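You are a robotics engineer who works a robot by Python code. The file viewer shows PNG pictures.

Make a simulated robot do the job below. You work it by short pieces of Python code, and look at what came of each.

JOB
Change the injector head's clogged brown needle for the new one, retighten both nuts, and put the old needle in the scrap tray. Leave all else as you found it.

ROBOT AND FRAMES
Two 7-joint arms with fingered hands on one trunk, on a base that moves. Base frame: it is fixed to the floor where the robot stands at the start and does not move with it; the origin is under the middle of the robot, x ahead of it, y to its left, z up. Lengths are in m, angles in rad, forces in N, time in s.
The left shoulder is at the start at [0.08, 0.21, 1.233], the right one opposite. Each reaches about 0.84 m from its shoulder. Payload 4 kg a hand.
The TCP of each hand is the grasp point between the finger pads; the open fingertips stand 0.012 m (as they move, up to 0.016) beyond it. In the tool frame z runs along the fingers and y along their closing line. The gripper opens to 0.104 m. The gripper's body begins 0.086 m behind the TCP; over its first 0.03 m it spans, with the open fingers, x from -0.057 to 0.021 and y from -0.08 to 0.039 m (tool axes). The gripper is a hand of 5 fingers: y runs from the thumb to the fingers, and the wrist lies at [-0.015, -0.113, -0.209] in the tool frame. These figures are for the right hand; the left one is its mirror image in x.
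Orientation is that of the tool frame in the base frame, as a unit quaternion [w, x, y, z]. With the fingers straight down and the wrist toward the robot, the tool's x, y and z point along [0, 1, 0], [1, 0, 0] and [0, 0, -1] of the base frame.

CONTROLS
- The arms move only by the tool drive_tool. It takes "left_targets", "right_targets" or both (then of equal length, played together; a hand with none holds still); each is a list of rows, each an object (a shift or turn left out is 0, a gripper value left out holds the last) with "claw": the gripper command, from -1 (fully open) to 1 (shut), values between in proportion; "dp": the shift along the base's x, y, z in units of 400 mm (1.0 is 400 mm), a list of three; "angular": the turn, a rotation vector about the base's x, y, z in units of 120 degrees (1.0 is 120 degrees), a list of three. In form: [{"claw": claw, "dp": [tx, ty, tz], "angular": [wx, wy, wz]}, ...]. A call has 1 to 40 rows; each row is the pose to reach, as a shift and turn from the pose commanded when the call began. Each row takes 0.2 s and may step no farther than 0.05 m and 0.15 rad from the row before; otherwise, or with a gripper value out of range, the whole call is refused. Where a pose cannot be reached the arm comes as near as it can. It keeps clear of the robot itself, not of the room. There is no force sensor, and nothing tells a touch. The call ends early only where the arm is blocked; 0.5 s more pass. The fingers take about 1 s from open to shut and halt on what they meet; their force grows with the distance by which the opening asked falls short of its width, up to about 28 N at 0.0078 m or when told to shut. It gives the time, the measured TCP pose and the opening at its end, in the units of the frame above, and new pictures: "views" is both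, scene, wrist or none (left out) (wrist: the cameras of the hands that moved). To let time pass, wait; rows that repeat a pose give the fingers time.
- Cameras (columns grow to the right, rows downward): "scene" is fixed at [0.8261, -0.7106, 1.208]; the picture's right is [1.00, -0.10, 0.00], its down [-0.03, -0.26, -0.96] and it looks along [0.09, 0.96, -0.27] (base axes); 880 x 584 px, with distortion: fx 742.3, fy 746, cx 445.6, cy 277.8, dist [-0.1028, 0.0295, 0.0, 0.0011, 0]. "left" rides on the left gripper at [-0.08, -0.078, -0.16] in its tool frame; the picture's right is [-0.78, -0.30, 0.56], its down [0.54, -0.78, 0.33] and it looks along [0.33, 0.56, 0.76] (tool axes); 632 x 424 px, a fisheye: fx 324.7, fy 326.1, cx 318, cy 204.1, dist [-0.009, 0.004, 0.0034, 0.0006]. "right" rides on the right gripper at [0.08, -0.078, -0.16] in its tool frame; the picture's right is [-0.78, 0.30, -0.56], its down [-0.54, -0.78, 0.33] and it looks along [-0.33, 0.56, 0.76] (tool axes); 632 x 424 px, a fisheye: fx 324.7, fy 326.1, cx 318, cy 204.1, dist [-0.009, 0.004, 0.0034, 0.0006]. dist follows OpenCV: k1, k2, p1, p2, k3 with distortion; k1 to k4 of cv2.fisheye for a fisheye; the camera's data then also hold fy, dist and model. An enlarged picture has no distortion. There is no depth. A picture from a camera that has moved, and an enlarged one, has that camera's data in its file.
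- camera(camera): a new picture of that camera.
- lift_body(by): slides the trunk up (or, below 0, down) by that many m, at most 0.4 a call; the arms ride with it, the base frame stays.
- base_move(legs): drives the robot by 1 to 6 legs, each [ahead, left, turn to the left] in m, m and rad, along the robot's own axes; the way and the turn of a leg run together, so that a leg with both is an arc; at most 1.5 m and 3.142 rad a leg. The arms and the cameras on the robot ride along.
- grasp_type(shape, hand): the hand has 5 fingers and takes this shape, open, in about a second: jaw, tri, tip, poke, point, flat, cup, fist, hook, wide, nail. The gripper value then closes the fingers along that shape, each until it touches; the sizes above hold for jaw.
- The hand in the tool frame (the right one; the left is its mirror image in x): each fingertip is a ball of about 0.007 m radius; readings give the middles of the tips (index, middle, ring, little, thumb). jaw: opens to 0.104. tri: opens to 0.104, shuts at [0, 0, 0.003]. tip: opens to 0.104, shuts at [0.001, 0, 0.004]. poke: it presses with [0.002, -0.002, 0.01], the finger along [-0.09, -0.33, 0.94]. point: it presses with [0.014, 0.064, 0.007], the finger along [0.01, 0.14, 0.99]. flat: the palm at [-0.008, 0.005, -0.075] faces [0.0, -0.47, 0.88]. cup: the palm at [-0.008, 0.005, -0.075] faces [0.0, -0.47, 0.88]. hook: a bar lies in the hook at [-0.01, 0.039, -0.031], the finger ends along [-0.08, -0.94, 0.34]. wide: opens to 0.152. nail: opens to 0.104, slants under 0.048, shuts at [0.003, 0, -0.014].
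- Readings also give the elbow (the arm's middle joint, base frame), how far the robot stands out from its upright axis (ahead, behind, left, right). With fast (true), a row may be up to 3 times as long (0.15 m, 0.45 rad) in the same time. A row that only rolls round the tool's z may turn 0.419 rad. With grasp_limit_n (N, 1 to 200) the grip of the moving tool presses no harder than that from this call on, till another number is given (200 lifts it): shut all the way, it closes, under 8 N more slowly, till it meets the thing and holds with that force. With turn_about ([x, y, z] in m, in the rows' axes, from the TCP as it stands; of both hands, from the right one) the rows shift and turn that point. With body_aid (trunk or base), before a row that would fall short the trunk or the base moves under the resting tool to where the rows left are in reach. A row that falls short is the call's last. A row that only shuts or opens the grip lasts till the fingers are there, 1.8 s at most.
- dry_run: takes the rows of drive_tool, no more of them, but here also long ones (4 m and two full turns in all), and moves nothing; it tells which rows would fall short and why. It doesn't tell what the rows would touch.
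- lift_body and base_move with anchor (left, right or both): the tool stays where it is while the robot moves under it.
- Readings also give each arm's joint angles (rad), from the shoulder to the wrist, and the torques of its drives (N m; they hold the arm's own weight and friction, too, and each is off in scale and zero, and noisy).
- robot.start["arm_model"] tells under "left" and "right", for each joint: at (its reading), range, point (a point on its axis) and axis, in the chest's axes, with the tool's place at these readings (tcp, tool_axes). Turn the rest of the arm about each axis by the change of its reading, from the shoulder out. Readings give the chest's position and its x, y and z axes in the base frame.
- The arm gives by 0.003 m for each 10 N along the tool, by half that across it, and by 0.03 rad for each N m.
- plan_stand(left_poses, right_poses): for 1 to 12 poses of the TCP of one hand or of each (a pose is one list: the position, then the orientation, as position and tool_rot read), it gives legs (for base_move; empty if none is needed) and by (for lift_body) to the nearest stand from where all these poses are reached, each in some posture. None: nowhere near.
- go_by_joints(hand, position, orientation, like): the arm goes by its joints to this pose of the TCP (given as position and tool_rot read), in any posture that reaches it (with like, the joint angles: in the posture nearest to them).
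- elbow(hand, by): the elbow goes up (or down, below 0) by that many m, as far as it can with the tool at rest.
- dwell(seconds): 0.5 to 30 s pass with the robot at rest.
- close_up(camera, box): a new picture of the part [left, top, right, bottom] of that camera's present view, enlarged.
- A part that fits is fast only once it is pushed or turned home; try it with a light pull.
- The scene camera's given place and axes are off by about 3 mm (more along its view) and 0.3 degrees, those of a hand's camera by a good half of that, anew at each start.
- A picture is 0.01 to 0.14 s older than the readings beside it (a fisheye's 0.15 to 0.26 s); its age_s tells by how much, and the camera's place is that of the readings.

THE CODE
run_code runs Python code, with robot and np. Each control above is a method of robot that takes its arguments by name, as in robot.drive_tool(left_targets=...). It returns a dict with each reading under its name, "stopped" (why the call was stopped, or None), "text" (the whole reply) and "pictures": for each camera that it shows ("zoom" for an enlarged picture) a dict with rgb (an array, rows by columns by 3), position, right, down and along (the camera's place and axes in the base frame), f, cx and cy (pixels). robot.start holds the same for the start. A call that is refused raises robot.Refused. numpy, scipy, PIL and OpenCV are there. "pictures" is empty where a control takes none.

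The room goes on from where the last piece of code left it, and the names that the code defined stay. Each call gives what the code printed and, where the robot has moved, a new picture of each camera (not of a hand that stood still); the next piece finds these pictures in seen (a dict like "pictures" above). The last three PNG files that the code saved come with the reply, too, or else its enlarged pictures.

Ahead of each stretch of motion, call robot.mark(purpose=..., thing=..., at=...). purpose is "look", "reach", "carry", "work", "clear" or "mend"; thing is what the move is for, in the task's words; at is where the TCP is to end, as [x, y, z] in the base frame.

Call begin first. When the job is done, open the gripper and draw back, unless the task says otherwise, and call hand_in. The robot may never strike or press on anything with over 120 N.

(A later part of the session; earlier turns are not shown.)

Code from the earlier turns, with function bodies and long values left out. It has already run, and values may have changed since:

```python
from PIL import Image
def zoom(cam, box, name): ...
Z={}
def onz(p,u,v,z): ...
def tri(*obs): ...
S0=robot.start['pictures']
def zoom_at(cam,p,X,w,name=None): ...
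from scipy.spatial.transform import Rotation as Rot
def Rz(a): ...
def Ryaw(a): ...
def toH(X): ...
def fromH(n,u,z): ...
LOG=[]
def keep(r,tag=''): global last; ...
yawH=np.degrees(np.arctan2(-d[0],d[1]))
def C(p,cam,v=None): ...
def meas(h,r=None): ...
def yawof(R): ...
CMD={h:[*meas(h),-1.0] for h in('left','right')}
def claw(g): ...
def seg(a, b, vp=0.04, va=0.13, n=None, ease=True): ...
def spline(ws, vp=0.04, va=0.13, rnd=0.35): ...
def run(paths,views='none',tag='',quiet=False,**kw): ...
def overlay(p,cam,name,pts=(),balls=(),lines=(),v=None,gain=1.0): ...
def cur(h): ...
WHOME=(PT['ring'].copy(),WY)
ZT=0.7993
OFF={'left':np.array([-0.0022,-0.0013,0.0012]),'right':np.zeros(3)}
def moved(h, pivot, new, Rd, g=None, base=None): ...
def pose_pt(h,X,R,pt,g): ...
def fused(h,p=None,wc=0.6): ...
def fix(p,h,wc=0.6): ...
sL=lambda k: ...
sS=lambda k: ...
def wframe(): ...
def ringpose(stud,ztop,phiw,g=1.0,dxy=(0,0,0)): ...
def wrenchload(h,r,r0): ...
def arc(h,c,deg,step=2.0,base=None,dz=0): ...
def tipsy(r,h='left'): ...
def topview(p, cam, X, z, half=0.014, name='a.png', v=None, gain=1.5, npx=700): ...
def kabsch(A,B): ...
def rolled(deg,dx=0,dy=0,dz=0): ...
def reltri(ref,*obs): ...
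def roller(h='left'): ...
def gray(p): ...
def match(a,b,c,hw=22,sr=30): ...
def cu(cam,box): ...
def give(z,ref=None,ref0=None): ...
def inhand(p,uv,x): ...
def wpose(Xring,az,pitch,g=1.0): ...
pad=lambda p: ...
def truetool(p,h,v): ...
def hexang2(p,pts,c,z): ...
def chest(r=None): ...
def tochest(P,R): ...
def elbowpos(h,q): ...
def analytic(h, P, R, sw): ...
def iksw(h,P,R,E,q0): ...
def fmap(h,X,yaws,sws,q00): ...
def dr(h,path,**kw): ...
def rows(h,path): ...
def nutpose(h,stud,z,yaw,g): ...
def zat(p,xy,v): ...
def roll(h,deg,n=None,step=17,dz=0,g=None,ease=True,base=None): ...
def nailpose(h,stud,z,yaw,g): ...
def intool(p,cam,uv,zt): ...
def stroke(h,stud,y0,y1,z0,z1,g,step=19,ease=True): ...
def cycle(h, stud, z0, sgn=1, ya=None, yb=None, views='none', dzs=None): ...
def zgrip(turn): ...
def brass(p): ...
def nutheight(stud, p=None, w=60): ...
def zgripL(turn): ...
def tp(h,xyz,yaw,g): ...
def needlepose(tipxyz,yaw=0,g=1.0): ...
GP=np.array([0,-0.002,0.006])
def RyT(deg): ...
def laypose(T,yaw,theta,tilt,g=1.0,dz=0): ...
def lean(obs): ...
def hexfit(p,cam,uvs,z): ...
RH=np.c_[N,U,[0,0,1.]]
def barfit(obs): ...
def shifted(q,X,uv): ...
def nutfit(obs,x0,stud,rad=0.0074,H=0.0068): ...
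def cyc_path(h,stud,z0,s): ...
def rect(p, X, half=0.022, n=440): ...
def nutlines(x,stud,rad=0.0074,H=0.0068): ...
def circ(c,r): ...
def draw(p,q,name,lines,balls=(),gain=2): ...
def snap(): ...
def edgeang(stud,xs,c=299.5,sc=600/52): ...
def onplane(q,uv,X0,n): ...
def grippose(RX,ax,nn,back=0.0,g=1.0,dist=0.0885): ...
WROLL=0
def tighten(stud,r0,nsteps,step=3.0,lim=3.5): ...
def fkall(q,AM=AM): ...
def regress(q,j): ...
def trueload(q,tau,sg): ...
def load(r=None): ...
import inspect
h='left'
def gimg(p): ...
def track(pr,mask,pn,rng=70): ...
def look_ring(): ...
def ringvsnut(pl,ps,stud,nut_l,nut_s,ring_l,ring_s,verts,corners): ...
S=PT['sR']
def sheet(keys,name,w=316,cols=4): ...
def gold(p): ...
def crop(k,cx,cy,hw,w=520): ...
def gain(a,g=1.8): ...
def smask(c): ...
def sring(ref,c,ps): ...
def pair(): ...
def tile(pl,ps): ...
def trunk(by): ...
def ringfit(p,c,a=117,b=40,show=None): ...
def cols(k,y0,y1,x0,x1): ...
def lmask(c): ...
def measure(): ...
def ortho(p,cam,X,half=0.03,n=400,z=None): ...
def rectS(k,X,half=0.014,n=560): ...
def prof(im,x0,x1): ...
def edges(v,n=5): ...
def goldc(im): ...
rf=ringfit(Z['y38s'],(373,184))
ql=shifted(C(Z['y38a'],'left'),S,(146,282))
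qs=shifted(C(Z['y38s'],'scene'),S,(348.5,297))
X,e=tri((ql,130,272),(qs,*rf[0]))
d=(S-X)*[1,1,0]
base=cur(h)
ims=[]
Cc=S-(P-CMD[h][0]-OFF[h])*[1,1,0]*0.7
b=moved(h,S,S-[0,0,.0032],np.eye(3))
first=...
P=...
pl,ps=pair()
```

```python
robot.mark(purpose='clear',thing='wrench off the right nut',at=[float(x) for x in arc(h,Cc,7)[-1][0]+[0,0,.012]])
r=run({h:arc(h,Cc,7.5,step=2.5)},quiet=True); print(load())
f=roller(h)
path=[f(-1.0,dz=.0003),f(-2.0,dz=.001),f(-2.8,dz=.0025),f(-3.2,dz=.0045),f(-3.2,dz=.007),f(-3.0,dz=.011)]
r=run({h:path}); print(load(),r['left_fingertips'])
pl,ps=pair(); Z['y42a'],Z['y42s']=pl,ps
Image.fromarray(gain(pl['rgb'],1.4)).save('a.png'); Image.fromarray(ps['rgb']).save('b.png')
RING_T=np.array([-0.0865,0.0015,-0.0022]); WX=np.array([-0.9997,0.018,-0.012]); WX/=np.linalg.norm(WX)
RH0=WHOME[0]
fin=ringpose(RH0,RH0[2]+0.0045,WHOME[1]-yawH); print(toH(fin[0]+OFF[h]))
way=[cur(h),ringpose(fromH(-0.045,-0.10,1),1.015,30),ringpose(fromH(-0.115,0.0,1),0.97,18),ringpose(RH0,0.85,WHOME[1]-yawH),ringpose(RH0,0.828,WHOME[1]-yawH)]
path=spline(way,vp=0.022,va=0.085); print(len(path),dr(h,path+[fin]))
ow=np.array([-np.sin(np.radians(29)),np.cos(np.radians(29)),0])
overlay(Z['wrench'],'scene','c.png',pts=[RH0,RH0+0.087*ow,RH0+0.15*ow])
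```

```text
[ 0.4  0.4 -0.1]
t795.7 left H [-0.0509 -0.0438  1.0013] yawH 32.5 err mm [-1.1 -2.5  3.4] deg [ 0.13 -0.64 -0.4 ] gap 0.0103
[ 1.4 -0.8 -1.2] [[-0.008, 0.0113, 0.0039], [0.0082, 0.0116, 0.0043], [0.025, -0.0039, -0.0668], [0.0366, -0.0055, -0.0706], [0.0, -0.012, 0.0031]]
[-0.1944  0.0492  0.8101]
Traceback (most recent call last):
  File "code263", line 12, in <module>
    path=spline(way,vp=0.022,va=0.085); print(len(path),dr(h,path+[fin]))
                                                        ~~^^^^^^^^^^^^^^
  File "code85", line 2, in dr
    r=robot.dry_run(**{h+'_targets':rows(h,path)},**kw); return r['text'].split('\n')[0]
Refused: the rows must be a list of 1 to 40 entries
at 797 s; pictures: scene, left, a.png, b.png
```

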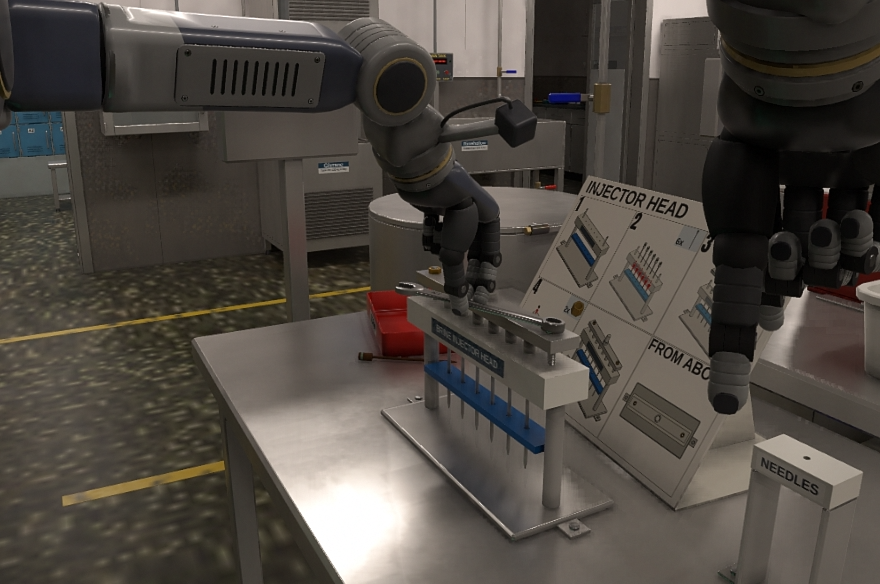

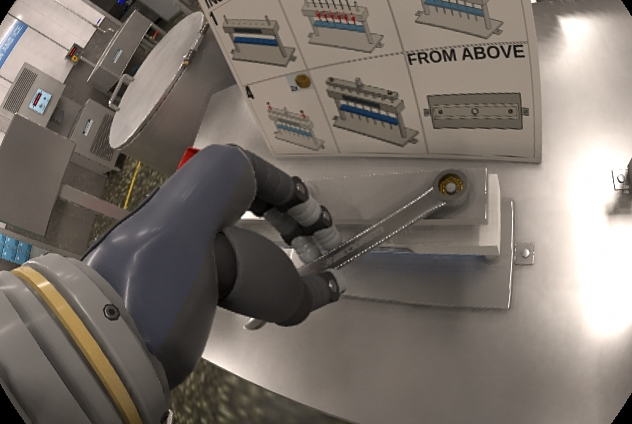

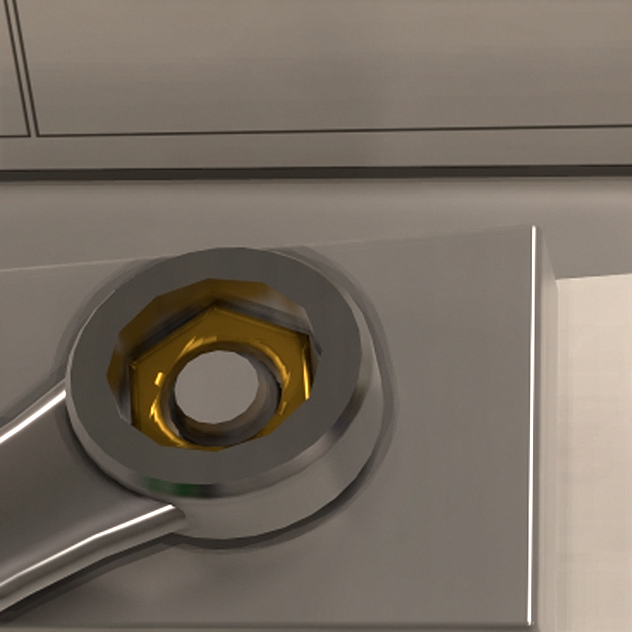

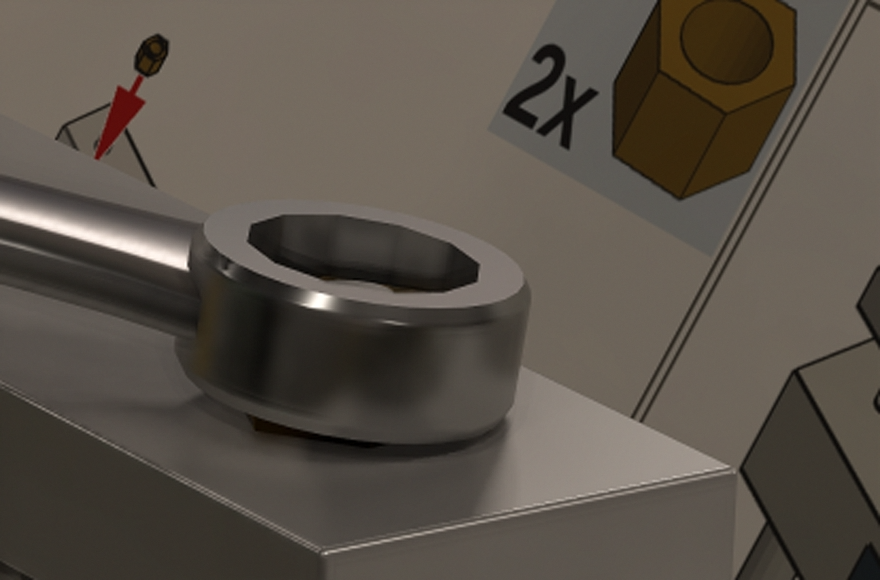

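```python
robot.mark(purpose='mend',thing='free the cocked wrench ring from the right nut',at=[float(x) for x in CMD[h][0]-[0,0,.007]])
f=roller(h)
path=[f(-0.4,dx=-.0002,dz=-.002),f(-1.0,dx=-.0004,dz=-.0045),f(-1.8,dx=-.0005,dz=-.007),f(-1.8,dx=-.0005,dz=-.007)]
r=run({h:path}); print(load(),r['left_fingertips'])
pl,ps=pair(); Z['y43a'],Z['y43s']=pl,ps
Image.fromarray(gain(pl['rgb'],1.4)).save('a.png'); Image.fromarray(ps['rgb']).save('b.png')
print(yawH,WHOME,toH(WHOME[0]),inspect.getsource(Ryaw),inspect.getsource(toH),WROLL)
```

```text
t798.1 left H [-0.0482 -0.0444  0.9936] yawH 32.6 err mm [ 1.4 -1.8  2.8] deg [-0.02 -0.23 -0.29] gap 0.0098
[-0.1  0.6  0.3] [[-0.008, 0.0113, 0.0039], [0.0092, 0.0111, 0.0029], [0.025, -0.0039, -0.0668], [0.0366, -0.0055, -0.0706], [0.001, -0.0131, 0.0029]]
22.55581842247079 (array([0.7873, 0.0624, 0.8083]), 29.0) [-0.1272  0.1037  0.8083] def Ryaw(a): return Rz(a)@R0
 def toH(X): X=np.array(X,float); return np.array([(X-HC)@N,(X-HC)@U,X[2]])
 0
at 798 s; pictures: scene, left, a.png, b.png
```

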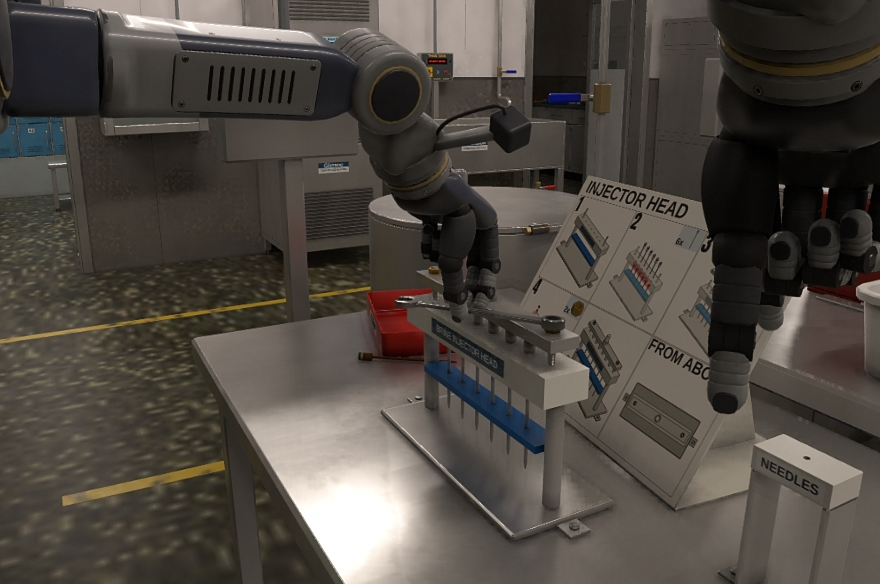

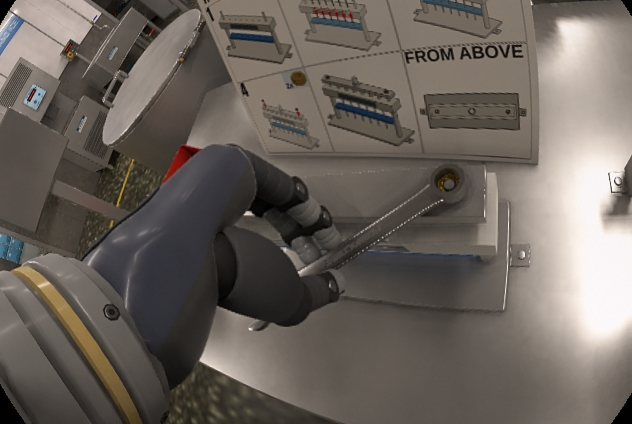

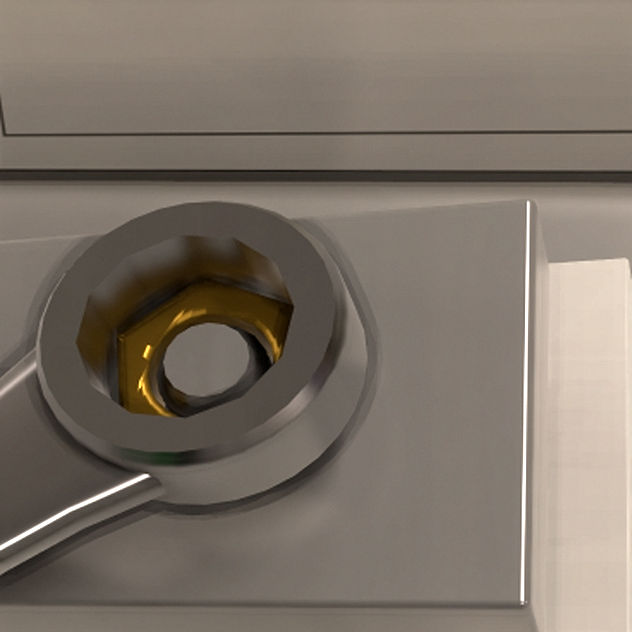

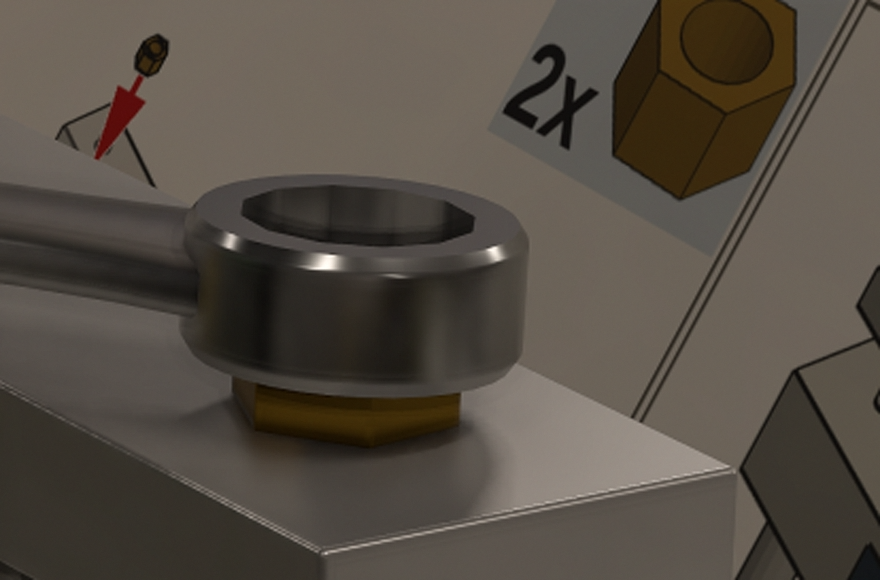

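```python
R0=np.array([[0,1.,0],[1,0,0],[0,0,-1]])
f=roller(h)
path=[f(-0.7,dx=.0001,dz=.0008),f(-1.2,dx=.0002,dz=.002),f(-1.2,dx=.0003,dz=.004),f(-1.2,dx=.0003,dz=.006),f(-1.2,dx=.0003,dz=.008)]
robot.mark(purpose='clear',thing='wrench off the right nut',at=[float(x) for x in path[-1][0]])
r=run({h:path}); print(load(),r['left_fingertips'])
pl,ps=pair(); Z['y44a'],Z['y44s']=pl,ps
Image.fromarray(gain(pl['rgb'],1.4)).save('a.png'); Image.fromarray(ps['rgb']).save('b.png')
RH0=WHOME[0]
ow=np.array([-np.sin(np.radians(29)),np.cos(np.radians(29)),0])
overlay(Z['wrench'],'scene','c.png',pts=[RH0,RH0+0.087*ow,RH0+0.15*ow])
print(toH(ringpose(RH0,RH0[2]+0.0045,WHOME[1]-yawH)[0]+OFF[h]))
```

```text
t799.7 left H [-0.0502 -0.0432  1.0011] yawH 32.6 err mm [-0.7 -1.6  2.3] deg [ 0.15 -0.53 -0.28] gap 0.0098
[ 0.5  0.3 -0.2] [[-0.008, 0.0113, 0.0039], [0.0092, 0.0111, 0.0029], [0.025, -0.0039, -0.0668], [0.0366, -0.0055, -0.0706], [0.001, -0.0131, 0.0029]]
[-0.1368  0.1897  0.8116]
at 800 s; pictures: scene, left, a.png, b.png, c.png
```

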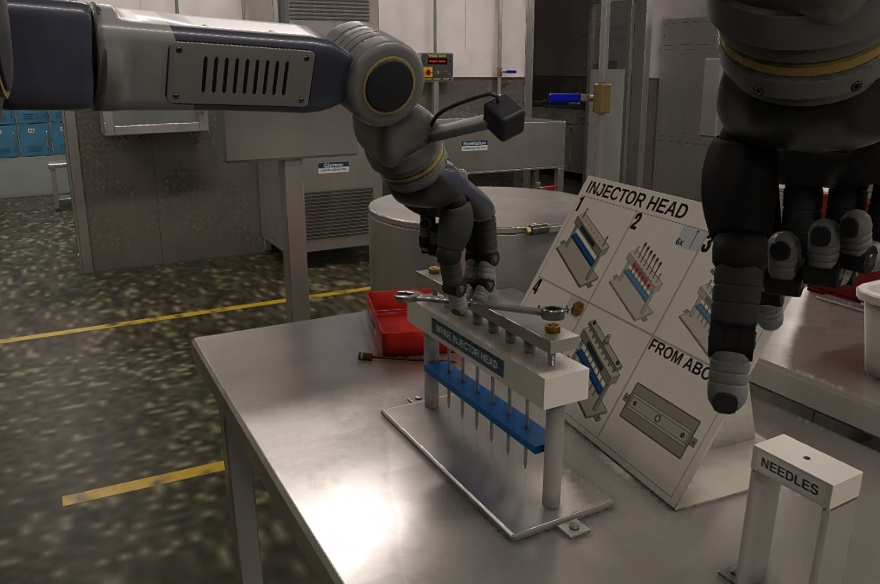

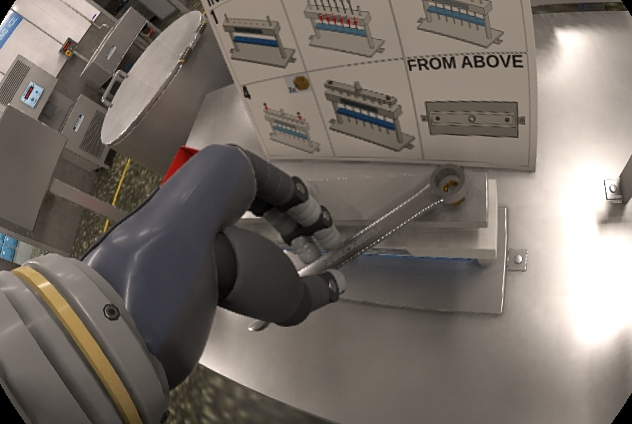

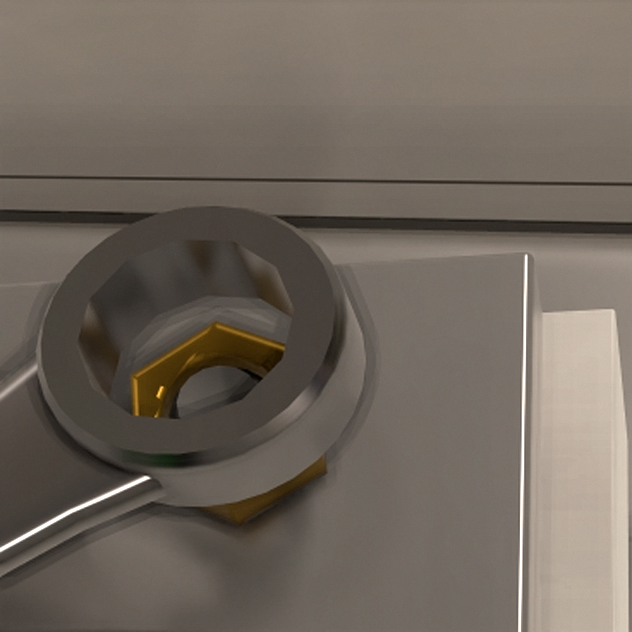

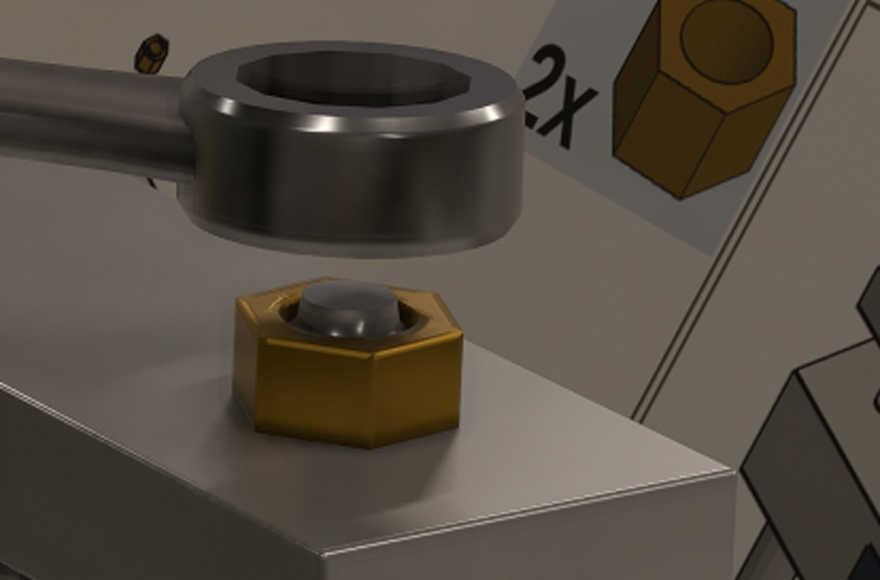

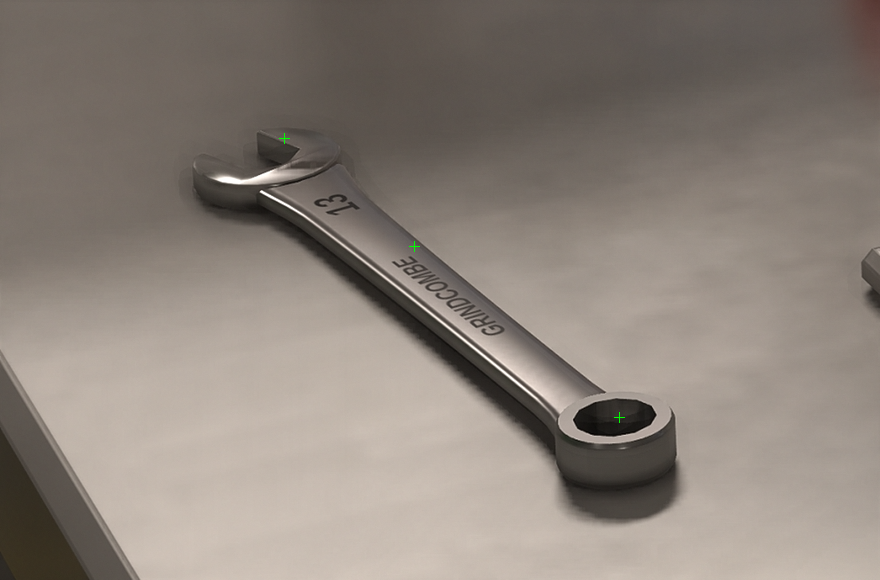

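```python
ql=shifted(C(Z['y44a'],'left'),S,(218,397)); qs=shifted(C(Z['y44s'],'scene'),S,(348.5,297))
X,e=tri((ql,186,329),(qs,354,78)); P,R=fused(h); print(R.T@(X-P),e)
RING_T=np.array([-0.0862,0.0020,0.0030]); WX=np.array([-0.9985,0.025,0.048]); WX/=np.linalg.norm(WX)
qw=C(Z['wrench'],'scene'); Xo=onz(qw,262,166,0.8078); dv=Xo-RH0; psi=np.degrees(np.arctan2(-dv[0],dv[1])); print('home dir',psi,np.linalg.norm(dv))
PH=psi-yawH
fin=ringpose(RH0,RH0[2]+0.0045,PH); print(toH(fin[0]+OFF[h]))
way=[cur(h),ringpose(fromH(-0.03,-0.105,1),1.015,32),ringpose(fromH(-0.115,0.0,1),0.97,19),ringpose(RH0,0.855,PH),ringpose(RH0,0.826,PH)]
path=spline(way,vp=0.022,va=0.085); t=dr(h,path+[fin]); print(len(path),t)
if t.startswith('every'):
    robot.mark(purpose='carry',thing='wrench back to its place on the table',at=[float(x) for x in fin[0]])
    r=run({h:path}); print(r['left_joint angles'],r['left_fingertips'],toH(np.array(r['left_elbow'])),r['chest position'])
    Z['y45s']=zoom_at('scene',S0['scene'],RH0+0.07*ow+[0,0,.01],150,'a.png')
    Z['y45a']=zoom('left',[425,145,495,215],'b.png')
```

```text
[-0.0889  0.0027  0.0023] [0.0003, 0.0003]
home dir 32.59157832585365 0.1409678113080895
[-0.142   0.1887  0.8116]
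18 every row is in reach
t806.1 left H [-0.1412  0.1868  0.8248] yawH 8.6 err mm [-0.9 -2.4  1.2] deg [-0.23 -0.24  0.02] gap 0.009
[-1.304, 0.862, 2.192, 2.054, -0.099, -1.127, -0.997] [[-0.0096, 0.0122, 0.0044], [0.0078, 0.011, 0.0027], [0.025, -0.0039, -0.0668], [0.0366, -0.0055, -0.0706], [0.0005, -0.0133, 0.0024]] [-0.4104 -0.0641  1.0438] [0.469, -0.2275, 1.231]
at 807 s; pictures: scene, left, a.png, b.png
```

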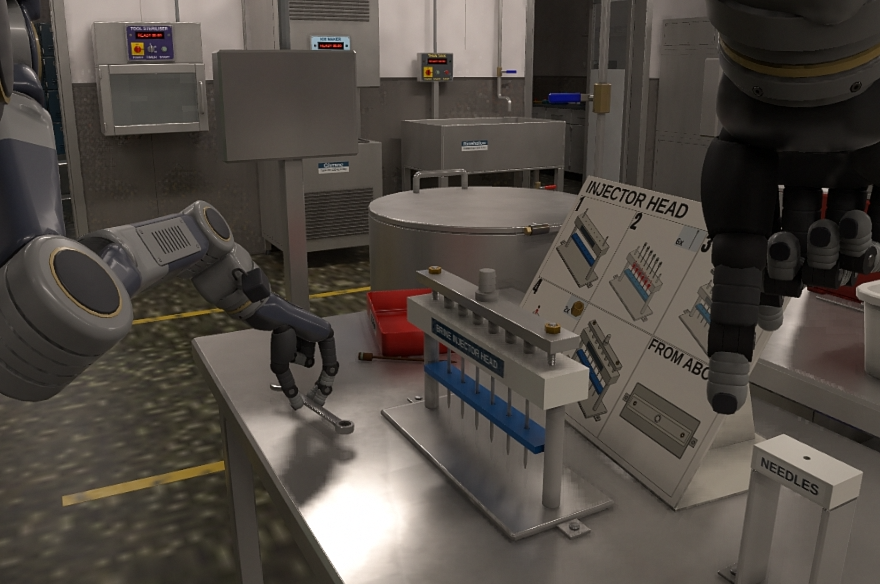

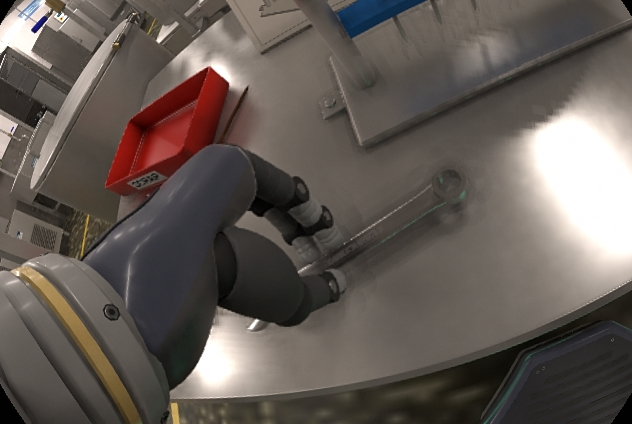

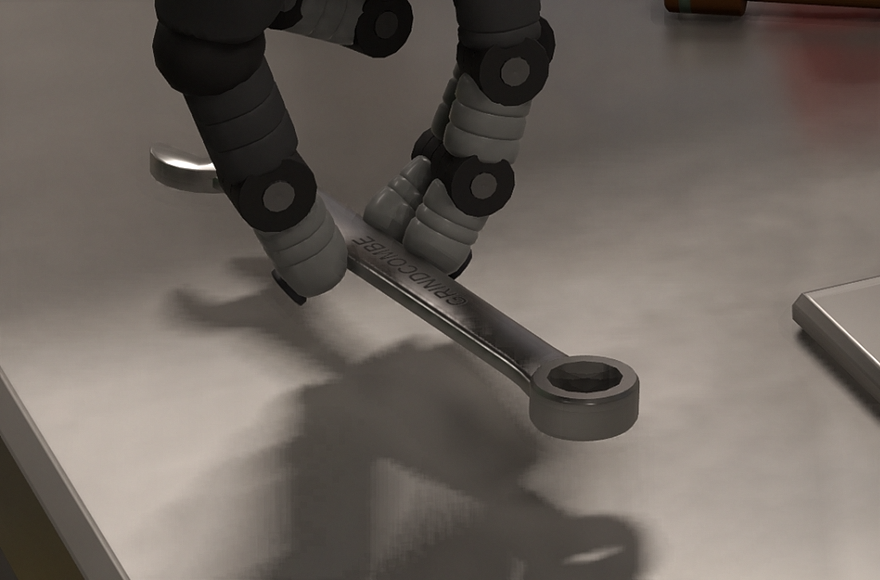

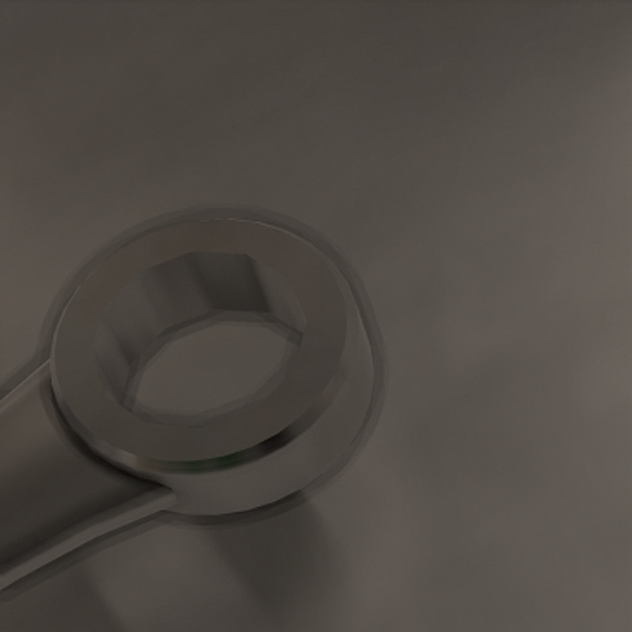

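```python
Z['y45w']=robot.camera(camera='left')['pictures']['left']; Z['y45n']=cu('left',[95,55,265,225])
P,R=meas(h); dz=0.8128-P[2]
P0c,R0c,_=CMD[h]; low=(P0c+[0.0005,0.001,dz],R0c,1.0)
r=run({h:seg(cur(h),low,n=4)+[low]})
robot.mark(purpose='clear',thing='wrench',at=[float(x) for x in low[0]+[0,0,.05]])
g=claw(0.034)
op=[(low[0],R0c,claw(0.016)),(low[0]+[0,0,.0005],R0c,claw(0.024)),(low[0]+[0,0,.0015],R0c,g),(low[0]+[0,0,.003],R0c,g)]
up=(low[0]+[0,0,.05],R0c,g)
r=run({h:op+seg(op[-1],up,n=4)})
Z['y46s']=zoom_at('scene',S0['scene'],RH0+0.07*ow+[0,0,.01],150,'a.png')
Z['y46n']=zoom_at('scene',S0['scene'],np.array([0.85,0.31,0.81]),130,'b.png')
Z['y46l']=zoom('left',[120,60,320,260],'c.png')
```

```text
t810.1 left H [-0.1393  0.1882  0.8138] yawH 8.6 err mm [-0.2 -1.4  2.2] deg [-0.23 -0.24  0.02] gap 0.009
t812.8 left H [-0.1393  0.1869  0.864 ] yawH 8.6 err mm [ 0.3 -2.6  2.4] deg [-0.17 -0.14  0.02] gap 0.0343
at 814 s; pictures: scene, left, a.png, b.png, c.png
```

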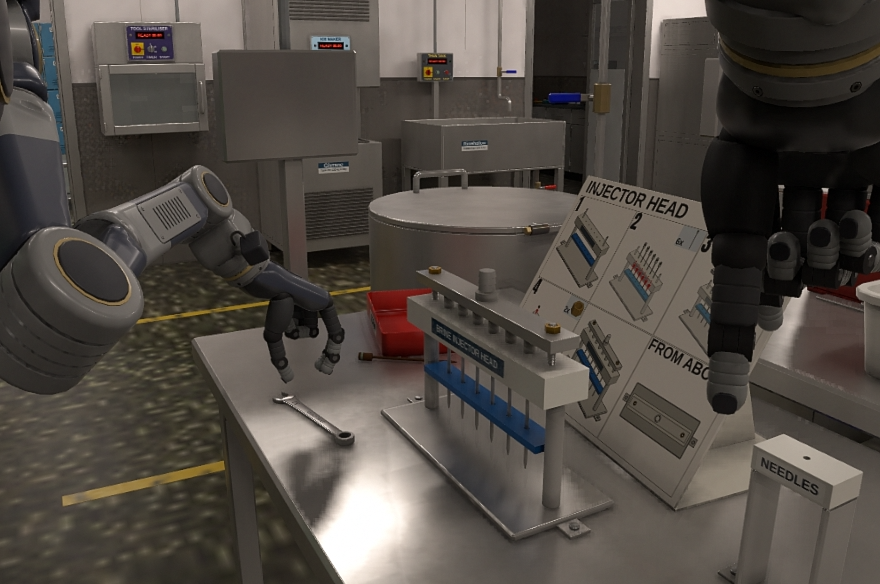

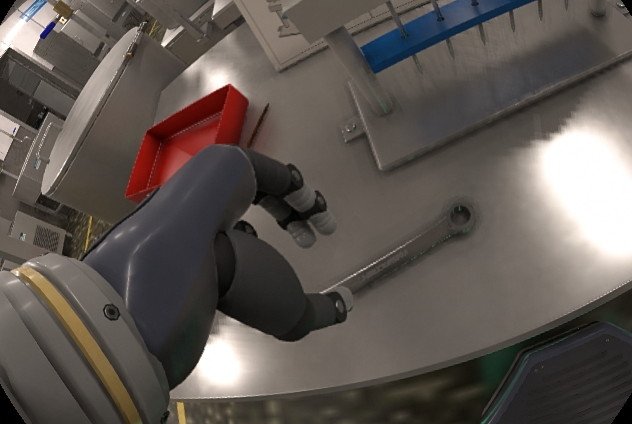

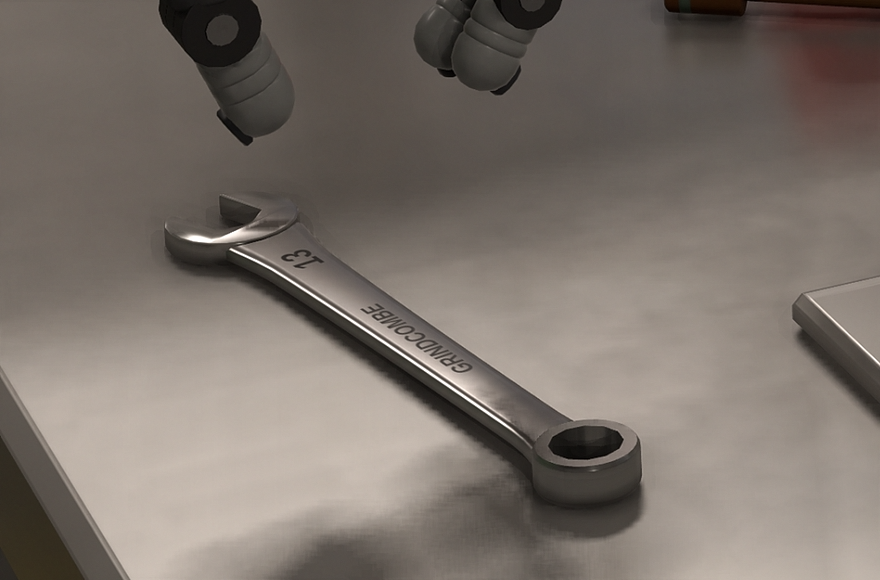

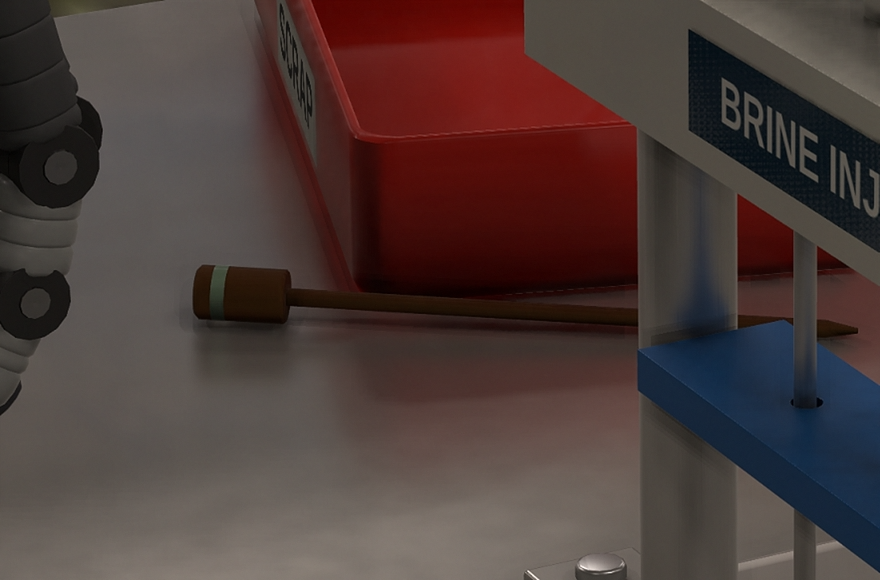

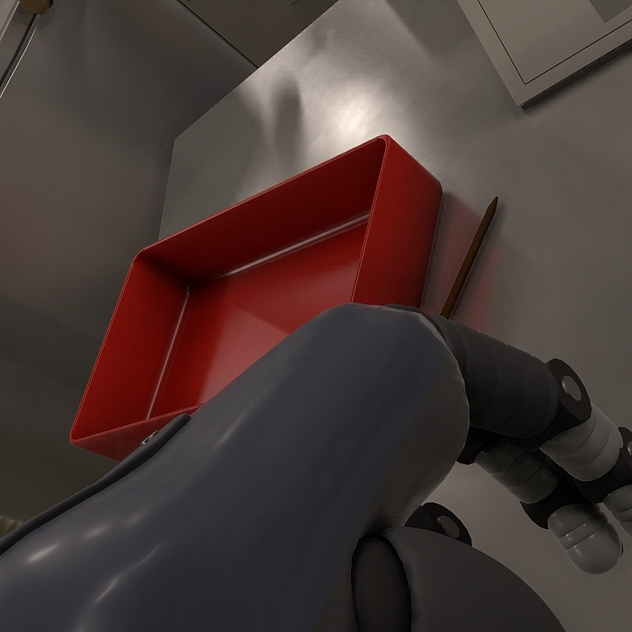

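```python
qs=C(Z['y46s'],'scene'); a=onz(qs,587,442,0.8083); b=onz(qs,228,224,0.8078); print('wrench ring off mm',np.round((a-RH0)*1000,1),'dir',np.degrees(np.arctan2(-(b-a)[0],(b-a)[1])))
qn=C(Z['y46n'],'scene'); qL=C(fix(Z['y46l'],'left'),'left')
HD=onz(qn,243,293,ZT+.006); TP=onz(qn,858,329,ZT+.0015); print('head',HD,'tip',TP,np.linalg.norm(TP-HD),'tip tri',tri((qn,858,329),(qL,497,196)),onz(qL,497,196,ZT+.0015),onz(qL,447,317,ZT+.003))
for nm,uv in [('NR',(386,137)),('FR',(140,251)),('FL',(71,441))]: print(nm,onz(qL,*uv,0.840))
print('NL rim',onz(qn,362,138,0.840),'NL foot',onz(qn,362,292,ZT), 'NR foot',onz(qL,441,190,ZT))
print(last['left_fingertips'],GP)
for tag,r in LOG:
    if r.get('left_shape')=='tip' and r['time']>100: 
        t=np.array(r['left_fingertips']); 
        if r['left_finger_gap']>0.011 and int(r['time'])%3==0: print(r['time'],r['left_finger_gap'],t[0],t[4],t[1])
```

```text
wrench ring off mm [2.7 1.5 0. ] dir 35.89936165643993
head [0.8132 0.3172 0.8053] tip [0.9462 0.2925 0.8008] 0.13537979291247126 tip tri (array([0.9457, 0.2907, 0.8009]), [0.0007, 0.0007]) [0.9447 0.2899 0.8008] [0.88   0.3005 0.8023]
NR [0.9597 0.3299 0.84  ]
FR [0.9405 0.5384 0.84  ]
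FL [0.8168 0.5265 0.84  ]
NL rim [0.8401 0.3179 0.84  ] NL foot [0.8393 0.3304 0.7993] NR foot [0.9608 0.3335 0.7993]
[[-0.0089, 0.0241, 0.0043], [0.0087, 0.0241, 0.0034], [0.0245, -0.0069, -0.0554], [0.0354, -0.0093, -0.0625], [0.0002, -0.0252, 0.0027]] [ 0.    -0.002  0.006]
300.7 0.0165 [-0.0003  0.0168  0.0044] [ 0.0005 -0.0172  0.0024] [ 0.0087 -0.004  -0.0467]
309.4 0.0165 [-0.0003  0.0168  0.0044] [ 0.0005 -0.0172  0.0024] [ 0.0087 -0.004  -0.0467]
312.5 0.0165 [-0.0003  0.0168  0.0044] [ 0.0005 -0.0172  0.0024] [ 0.0087 -0.004  -0.0467]
318.7 0.0165 [-0.0003  0.0168  0.0044] [ 0.0005 -0.0172  0.0024] [ 0.0087 -0.004  -0.0467]
at 814 s; pictures: none, as the robot has not moved
```

```python
TPt=np.array([0.9457,0.2907,0.8009]); av=(TPt-HD)*[1,1,0]; av/=np.linalg.norm(av)
YN=np.degrees(np.arctan2(av[1],av[0]))+90; print(YN)
PC=np.array([0.0,-0.0002,0.0034])
def leanR(yaw,lean):
    R=Ryaw(yaw); return Rot.from_rotvec(np.radians(lean)*np.cross([0,0,1.],R[:,0])).as_matrix()@R
def pinchpose(X,yaw,lean,g):
    R=leanR(yaw,lean); return (np.array(X)-R@PC-OFF['left'],R,g)
print(-leanR(YN,12)[:,2])
g=claw(0.026)
hov=pinchpose([HD[0],HD[1],0.845],YN,12,g); pick=pinchpose([HD[0],HD[1],ZT+0.0075],YN,12,g)
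a0=(CMD[h][0],CMD[h][1],-1.0)
mid=pinchpose([HD[0]-0.012,HD[1]-0.02,0.868],YN-8,10,g)
path=spline([a0,mid,hov],vp=0.03,va=0.11)
lift=pinchpose([HD[0],HD[1],0.90],YN,8,g)
lay=pinchpose([0.868,0.475,0.812],20,0,g); over=pinchpose([0.868,0.475,0.90],20,0,g)
t=dr(h,path+seg(hov,pick,n=2)+seg(pick,lift,n=2)+seg(lift,over,n=10)+seg(over,lay,n=3)); print(len(path),t)
```

```text
78.68410252925788
[-0.2039  0.0408  0.9781]
10 every row is in reach
at 816 s; pictures: scene
```

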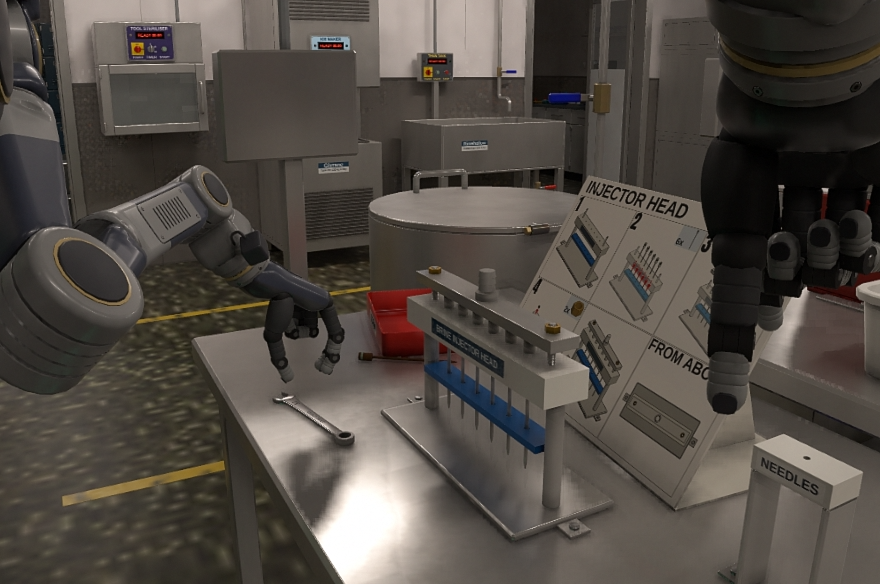

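```python
robot.mark(purpose='reach',thing='old brown needle',at=[float(x) for x in pick[0]])
r=keep(robot.grasp_type(shape='tip',hand='left')); CMD[h]=[CMD[h][0],CMD[h][1],-1.0]
path=spline([cur(h),mid,hov],vp=0.03,va=0.11)
r=run({h:path},grasp_limit_n=10); print(r['left_fingertips'],r['left_joint angles'],toH(np.array(r['left_elbow'])))
Z['y47s']=zoom_at('scene',S0['scene'],HD+[0.01,0,0.028],110,'a.png')
Z['y47l']=zoom('left',[260,180,420,340],'b.png')
```

```text
t819.8 left H [-0.0055  0.3276  0.8491] yawH 55.8 err mm [-1.1 -2.7  2. ] deg [ 0.14 -0.48 -0.32] gap 0.0276
[[-0.0009, 0.0189, 0.0029], [0.009, -0.0042, -0.0473], [0.0245, -0.0069, -0.0554], [0.0361, -0.0073, -0.0625], [0.0002, -0.0197, 0.003]] [-0.59, 1.117, 1.82, 1.597, -0.731, -0.752, -0.243] [-0.2396 -0.0017  1.1022]
at 820 s; pictures: scene, left, a.png, b.png
```

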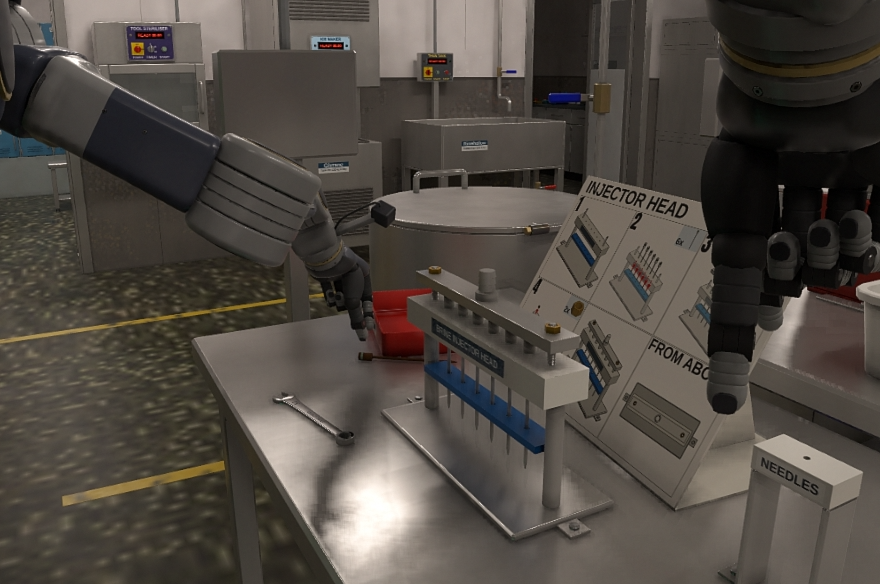

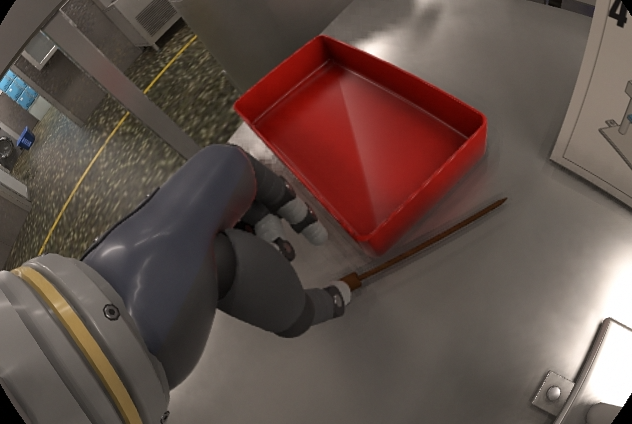

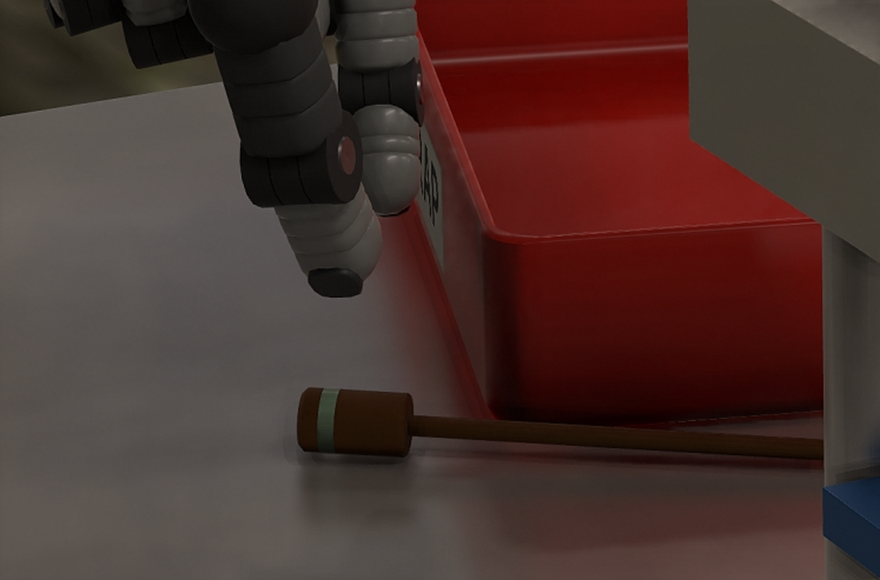

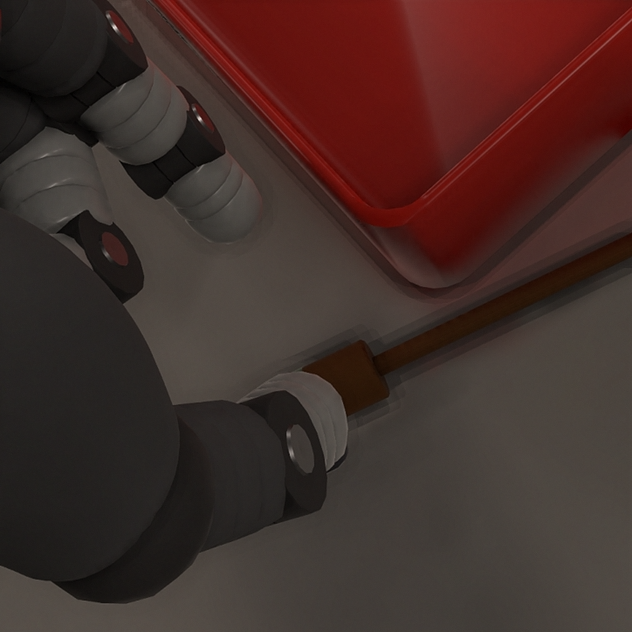

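```python
qs=C(Z['y47s'],'scene'); ql=C(fix(Z['y47l'],'left'),'left')
Jn,e=tri((qs,410,426),(ql,378,365)); print('junction',Jn,e)
Ix,e=tri((qs,388,181),(ql,226,206)); print('index',Ix,e)
P,R=fused(h); tp_=P+np.array(last['left_fingertips'])@R.T; print('tips by readings',tp_[0],tp_[4])
overlay(Z['y47s'],'scene','a.png',balls=[(tp_[0],.007),(tp_[4],.007)],pts=[HD,Jn],gain=1.5)
overlay(fix(Z['y47l'],'left'),'left','b.png',balls=[(tp_[0],.007),(tp_[4],.007)],pts=[HD,Jn],gain=1.7)
for nm,a,b in [('DIP',(419,90),(200,113))]: print(nm,tri((qs,*a),(ql,*b)))
print('rim corner',tri((qs,497,236),(ql,392,213)))
```

```text
junction [0.8225 0.3105 0.8066] [0.0006, 0.0006]
index [0.8195 0.3352 0.8461] [0.0008, 0.0008]
tips by readings [0.818  0.3354 0.8459] [0.8094 0.2977 0.8455]
DIP (array([0.826 , 0.3441, 0.8608]), [0.0006, 0.0006])
rim corner (array([0.8407, 0.3181, 0.8403]), [0.0006, 0.0006])
at 820 s; pictures: a.png, b.png
```

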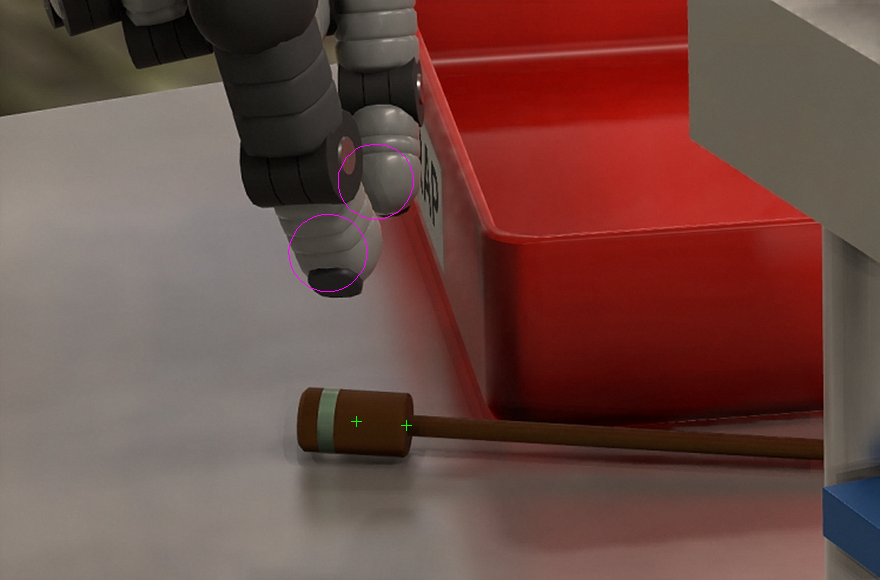

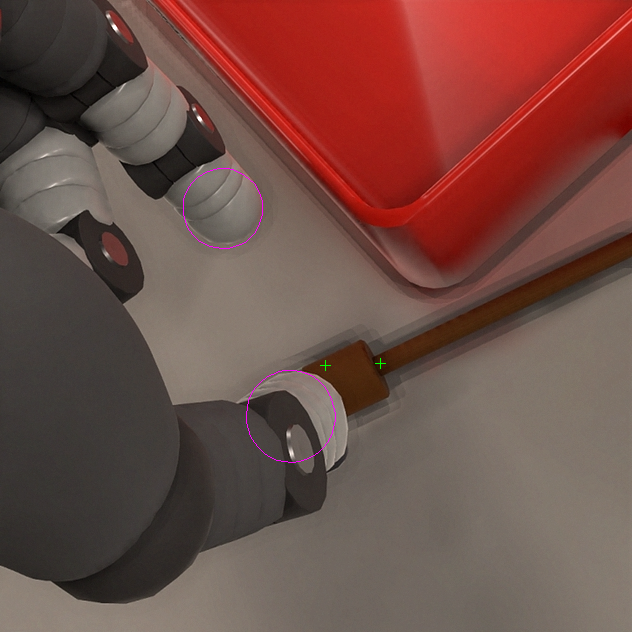

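```python
P0c,R0c,g0=cur(h)
pk=(P0c+[-0.0015,-0.004,-0.038],R0c,g0); m1=(P0c+[-0.0015,-0.004,-0.018],R0c,g0)
path=seg(cur(h),m1,n=2,ease=False)+seg(m1,pk,n=3)+[pk]
r=run({h:path}); print(load(),r['left_fingertips'])
Z['y48s']=zoom_at('scene',S0['scene'],HD+[0.01,0,0.01],90,'a.png')
r=run({h:[(pk[0],pk[1],1.0)]*3},grasp_limit_n=10); print(load(),r['left_fingertips'])
Z['y49s']=zoom_at('scene',S0['scene'],HD+[0.01,0,0.01],90,'b.png')
Z['y49l']=cu('left',[280,200,380,300]); Image.fromarray(gain(Z['y49l']['rgb'],1.7)).save('c.png')
```

```text
t824.1 left H [-0.0073  0.325   0.8127] yawH 55.8 err mm [-0.3 -1.9  3.6] deg [ 0.25 -0.49 -0.31] gap 0.0277
[ 0.7 -1.4 -0.1] [[-0.0004, 0.0197, 0.004], [0.009, -0.0042, -0.0473], [0.0245, -0.0069, -0.0554], [0.0361, -0.0073, -0.0625], [0.0004, -0.0212, 0.0029]]
t826.5 left H [-0.0074  0.3249  0.8129] yawH 55.8 err mm [-0.3 -2.   3.8] deg [ 0.26 -0.38 -0.31] gap 0.0067
[ 0.8 -1.6  1.2] [[-0.001, 0.0102, 0.004], [0.0088, -0.0043, -0.0529], [0.0247, -0.0071, -0.0592], [0.0359, -0.0079, -0.066], [0.0001, -0.0103, 0.0031]]
at 827 s; pictures: scene, left, a.png, b.png, c.png
```

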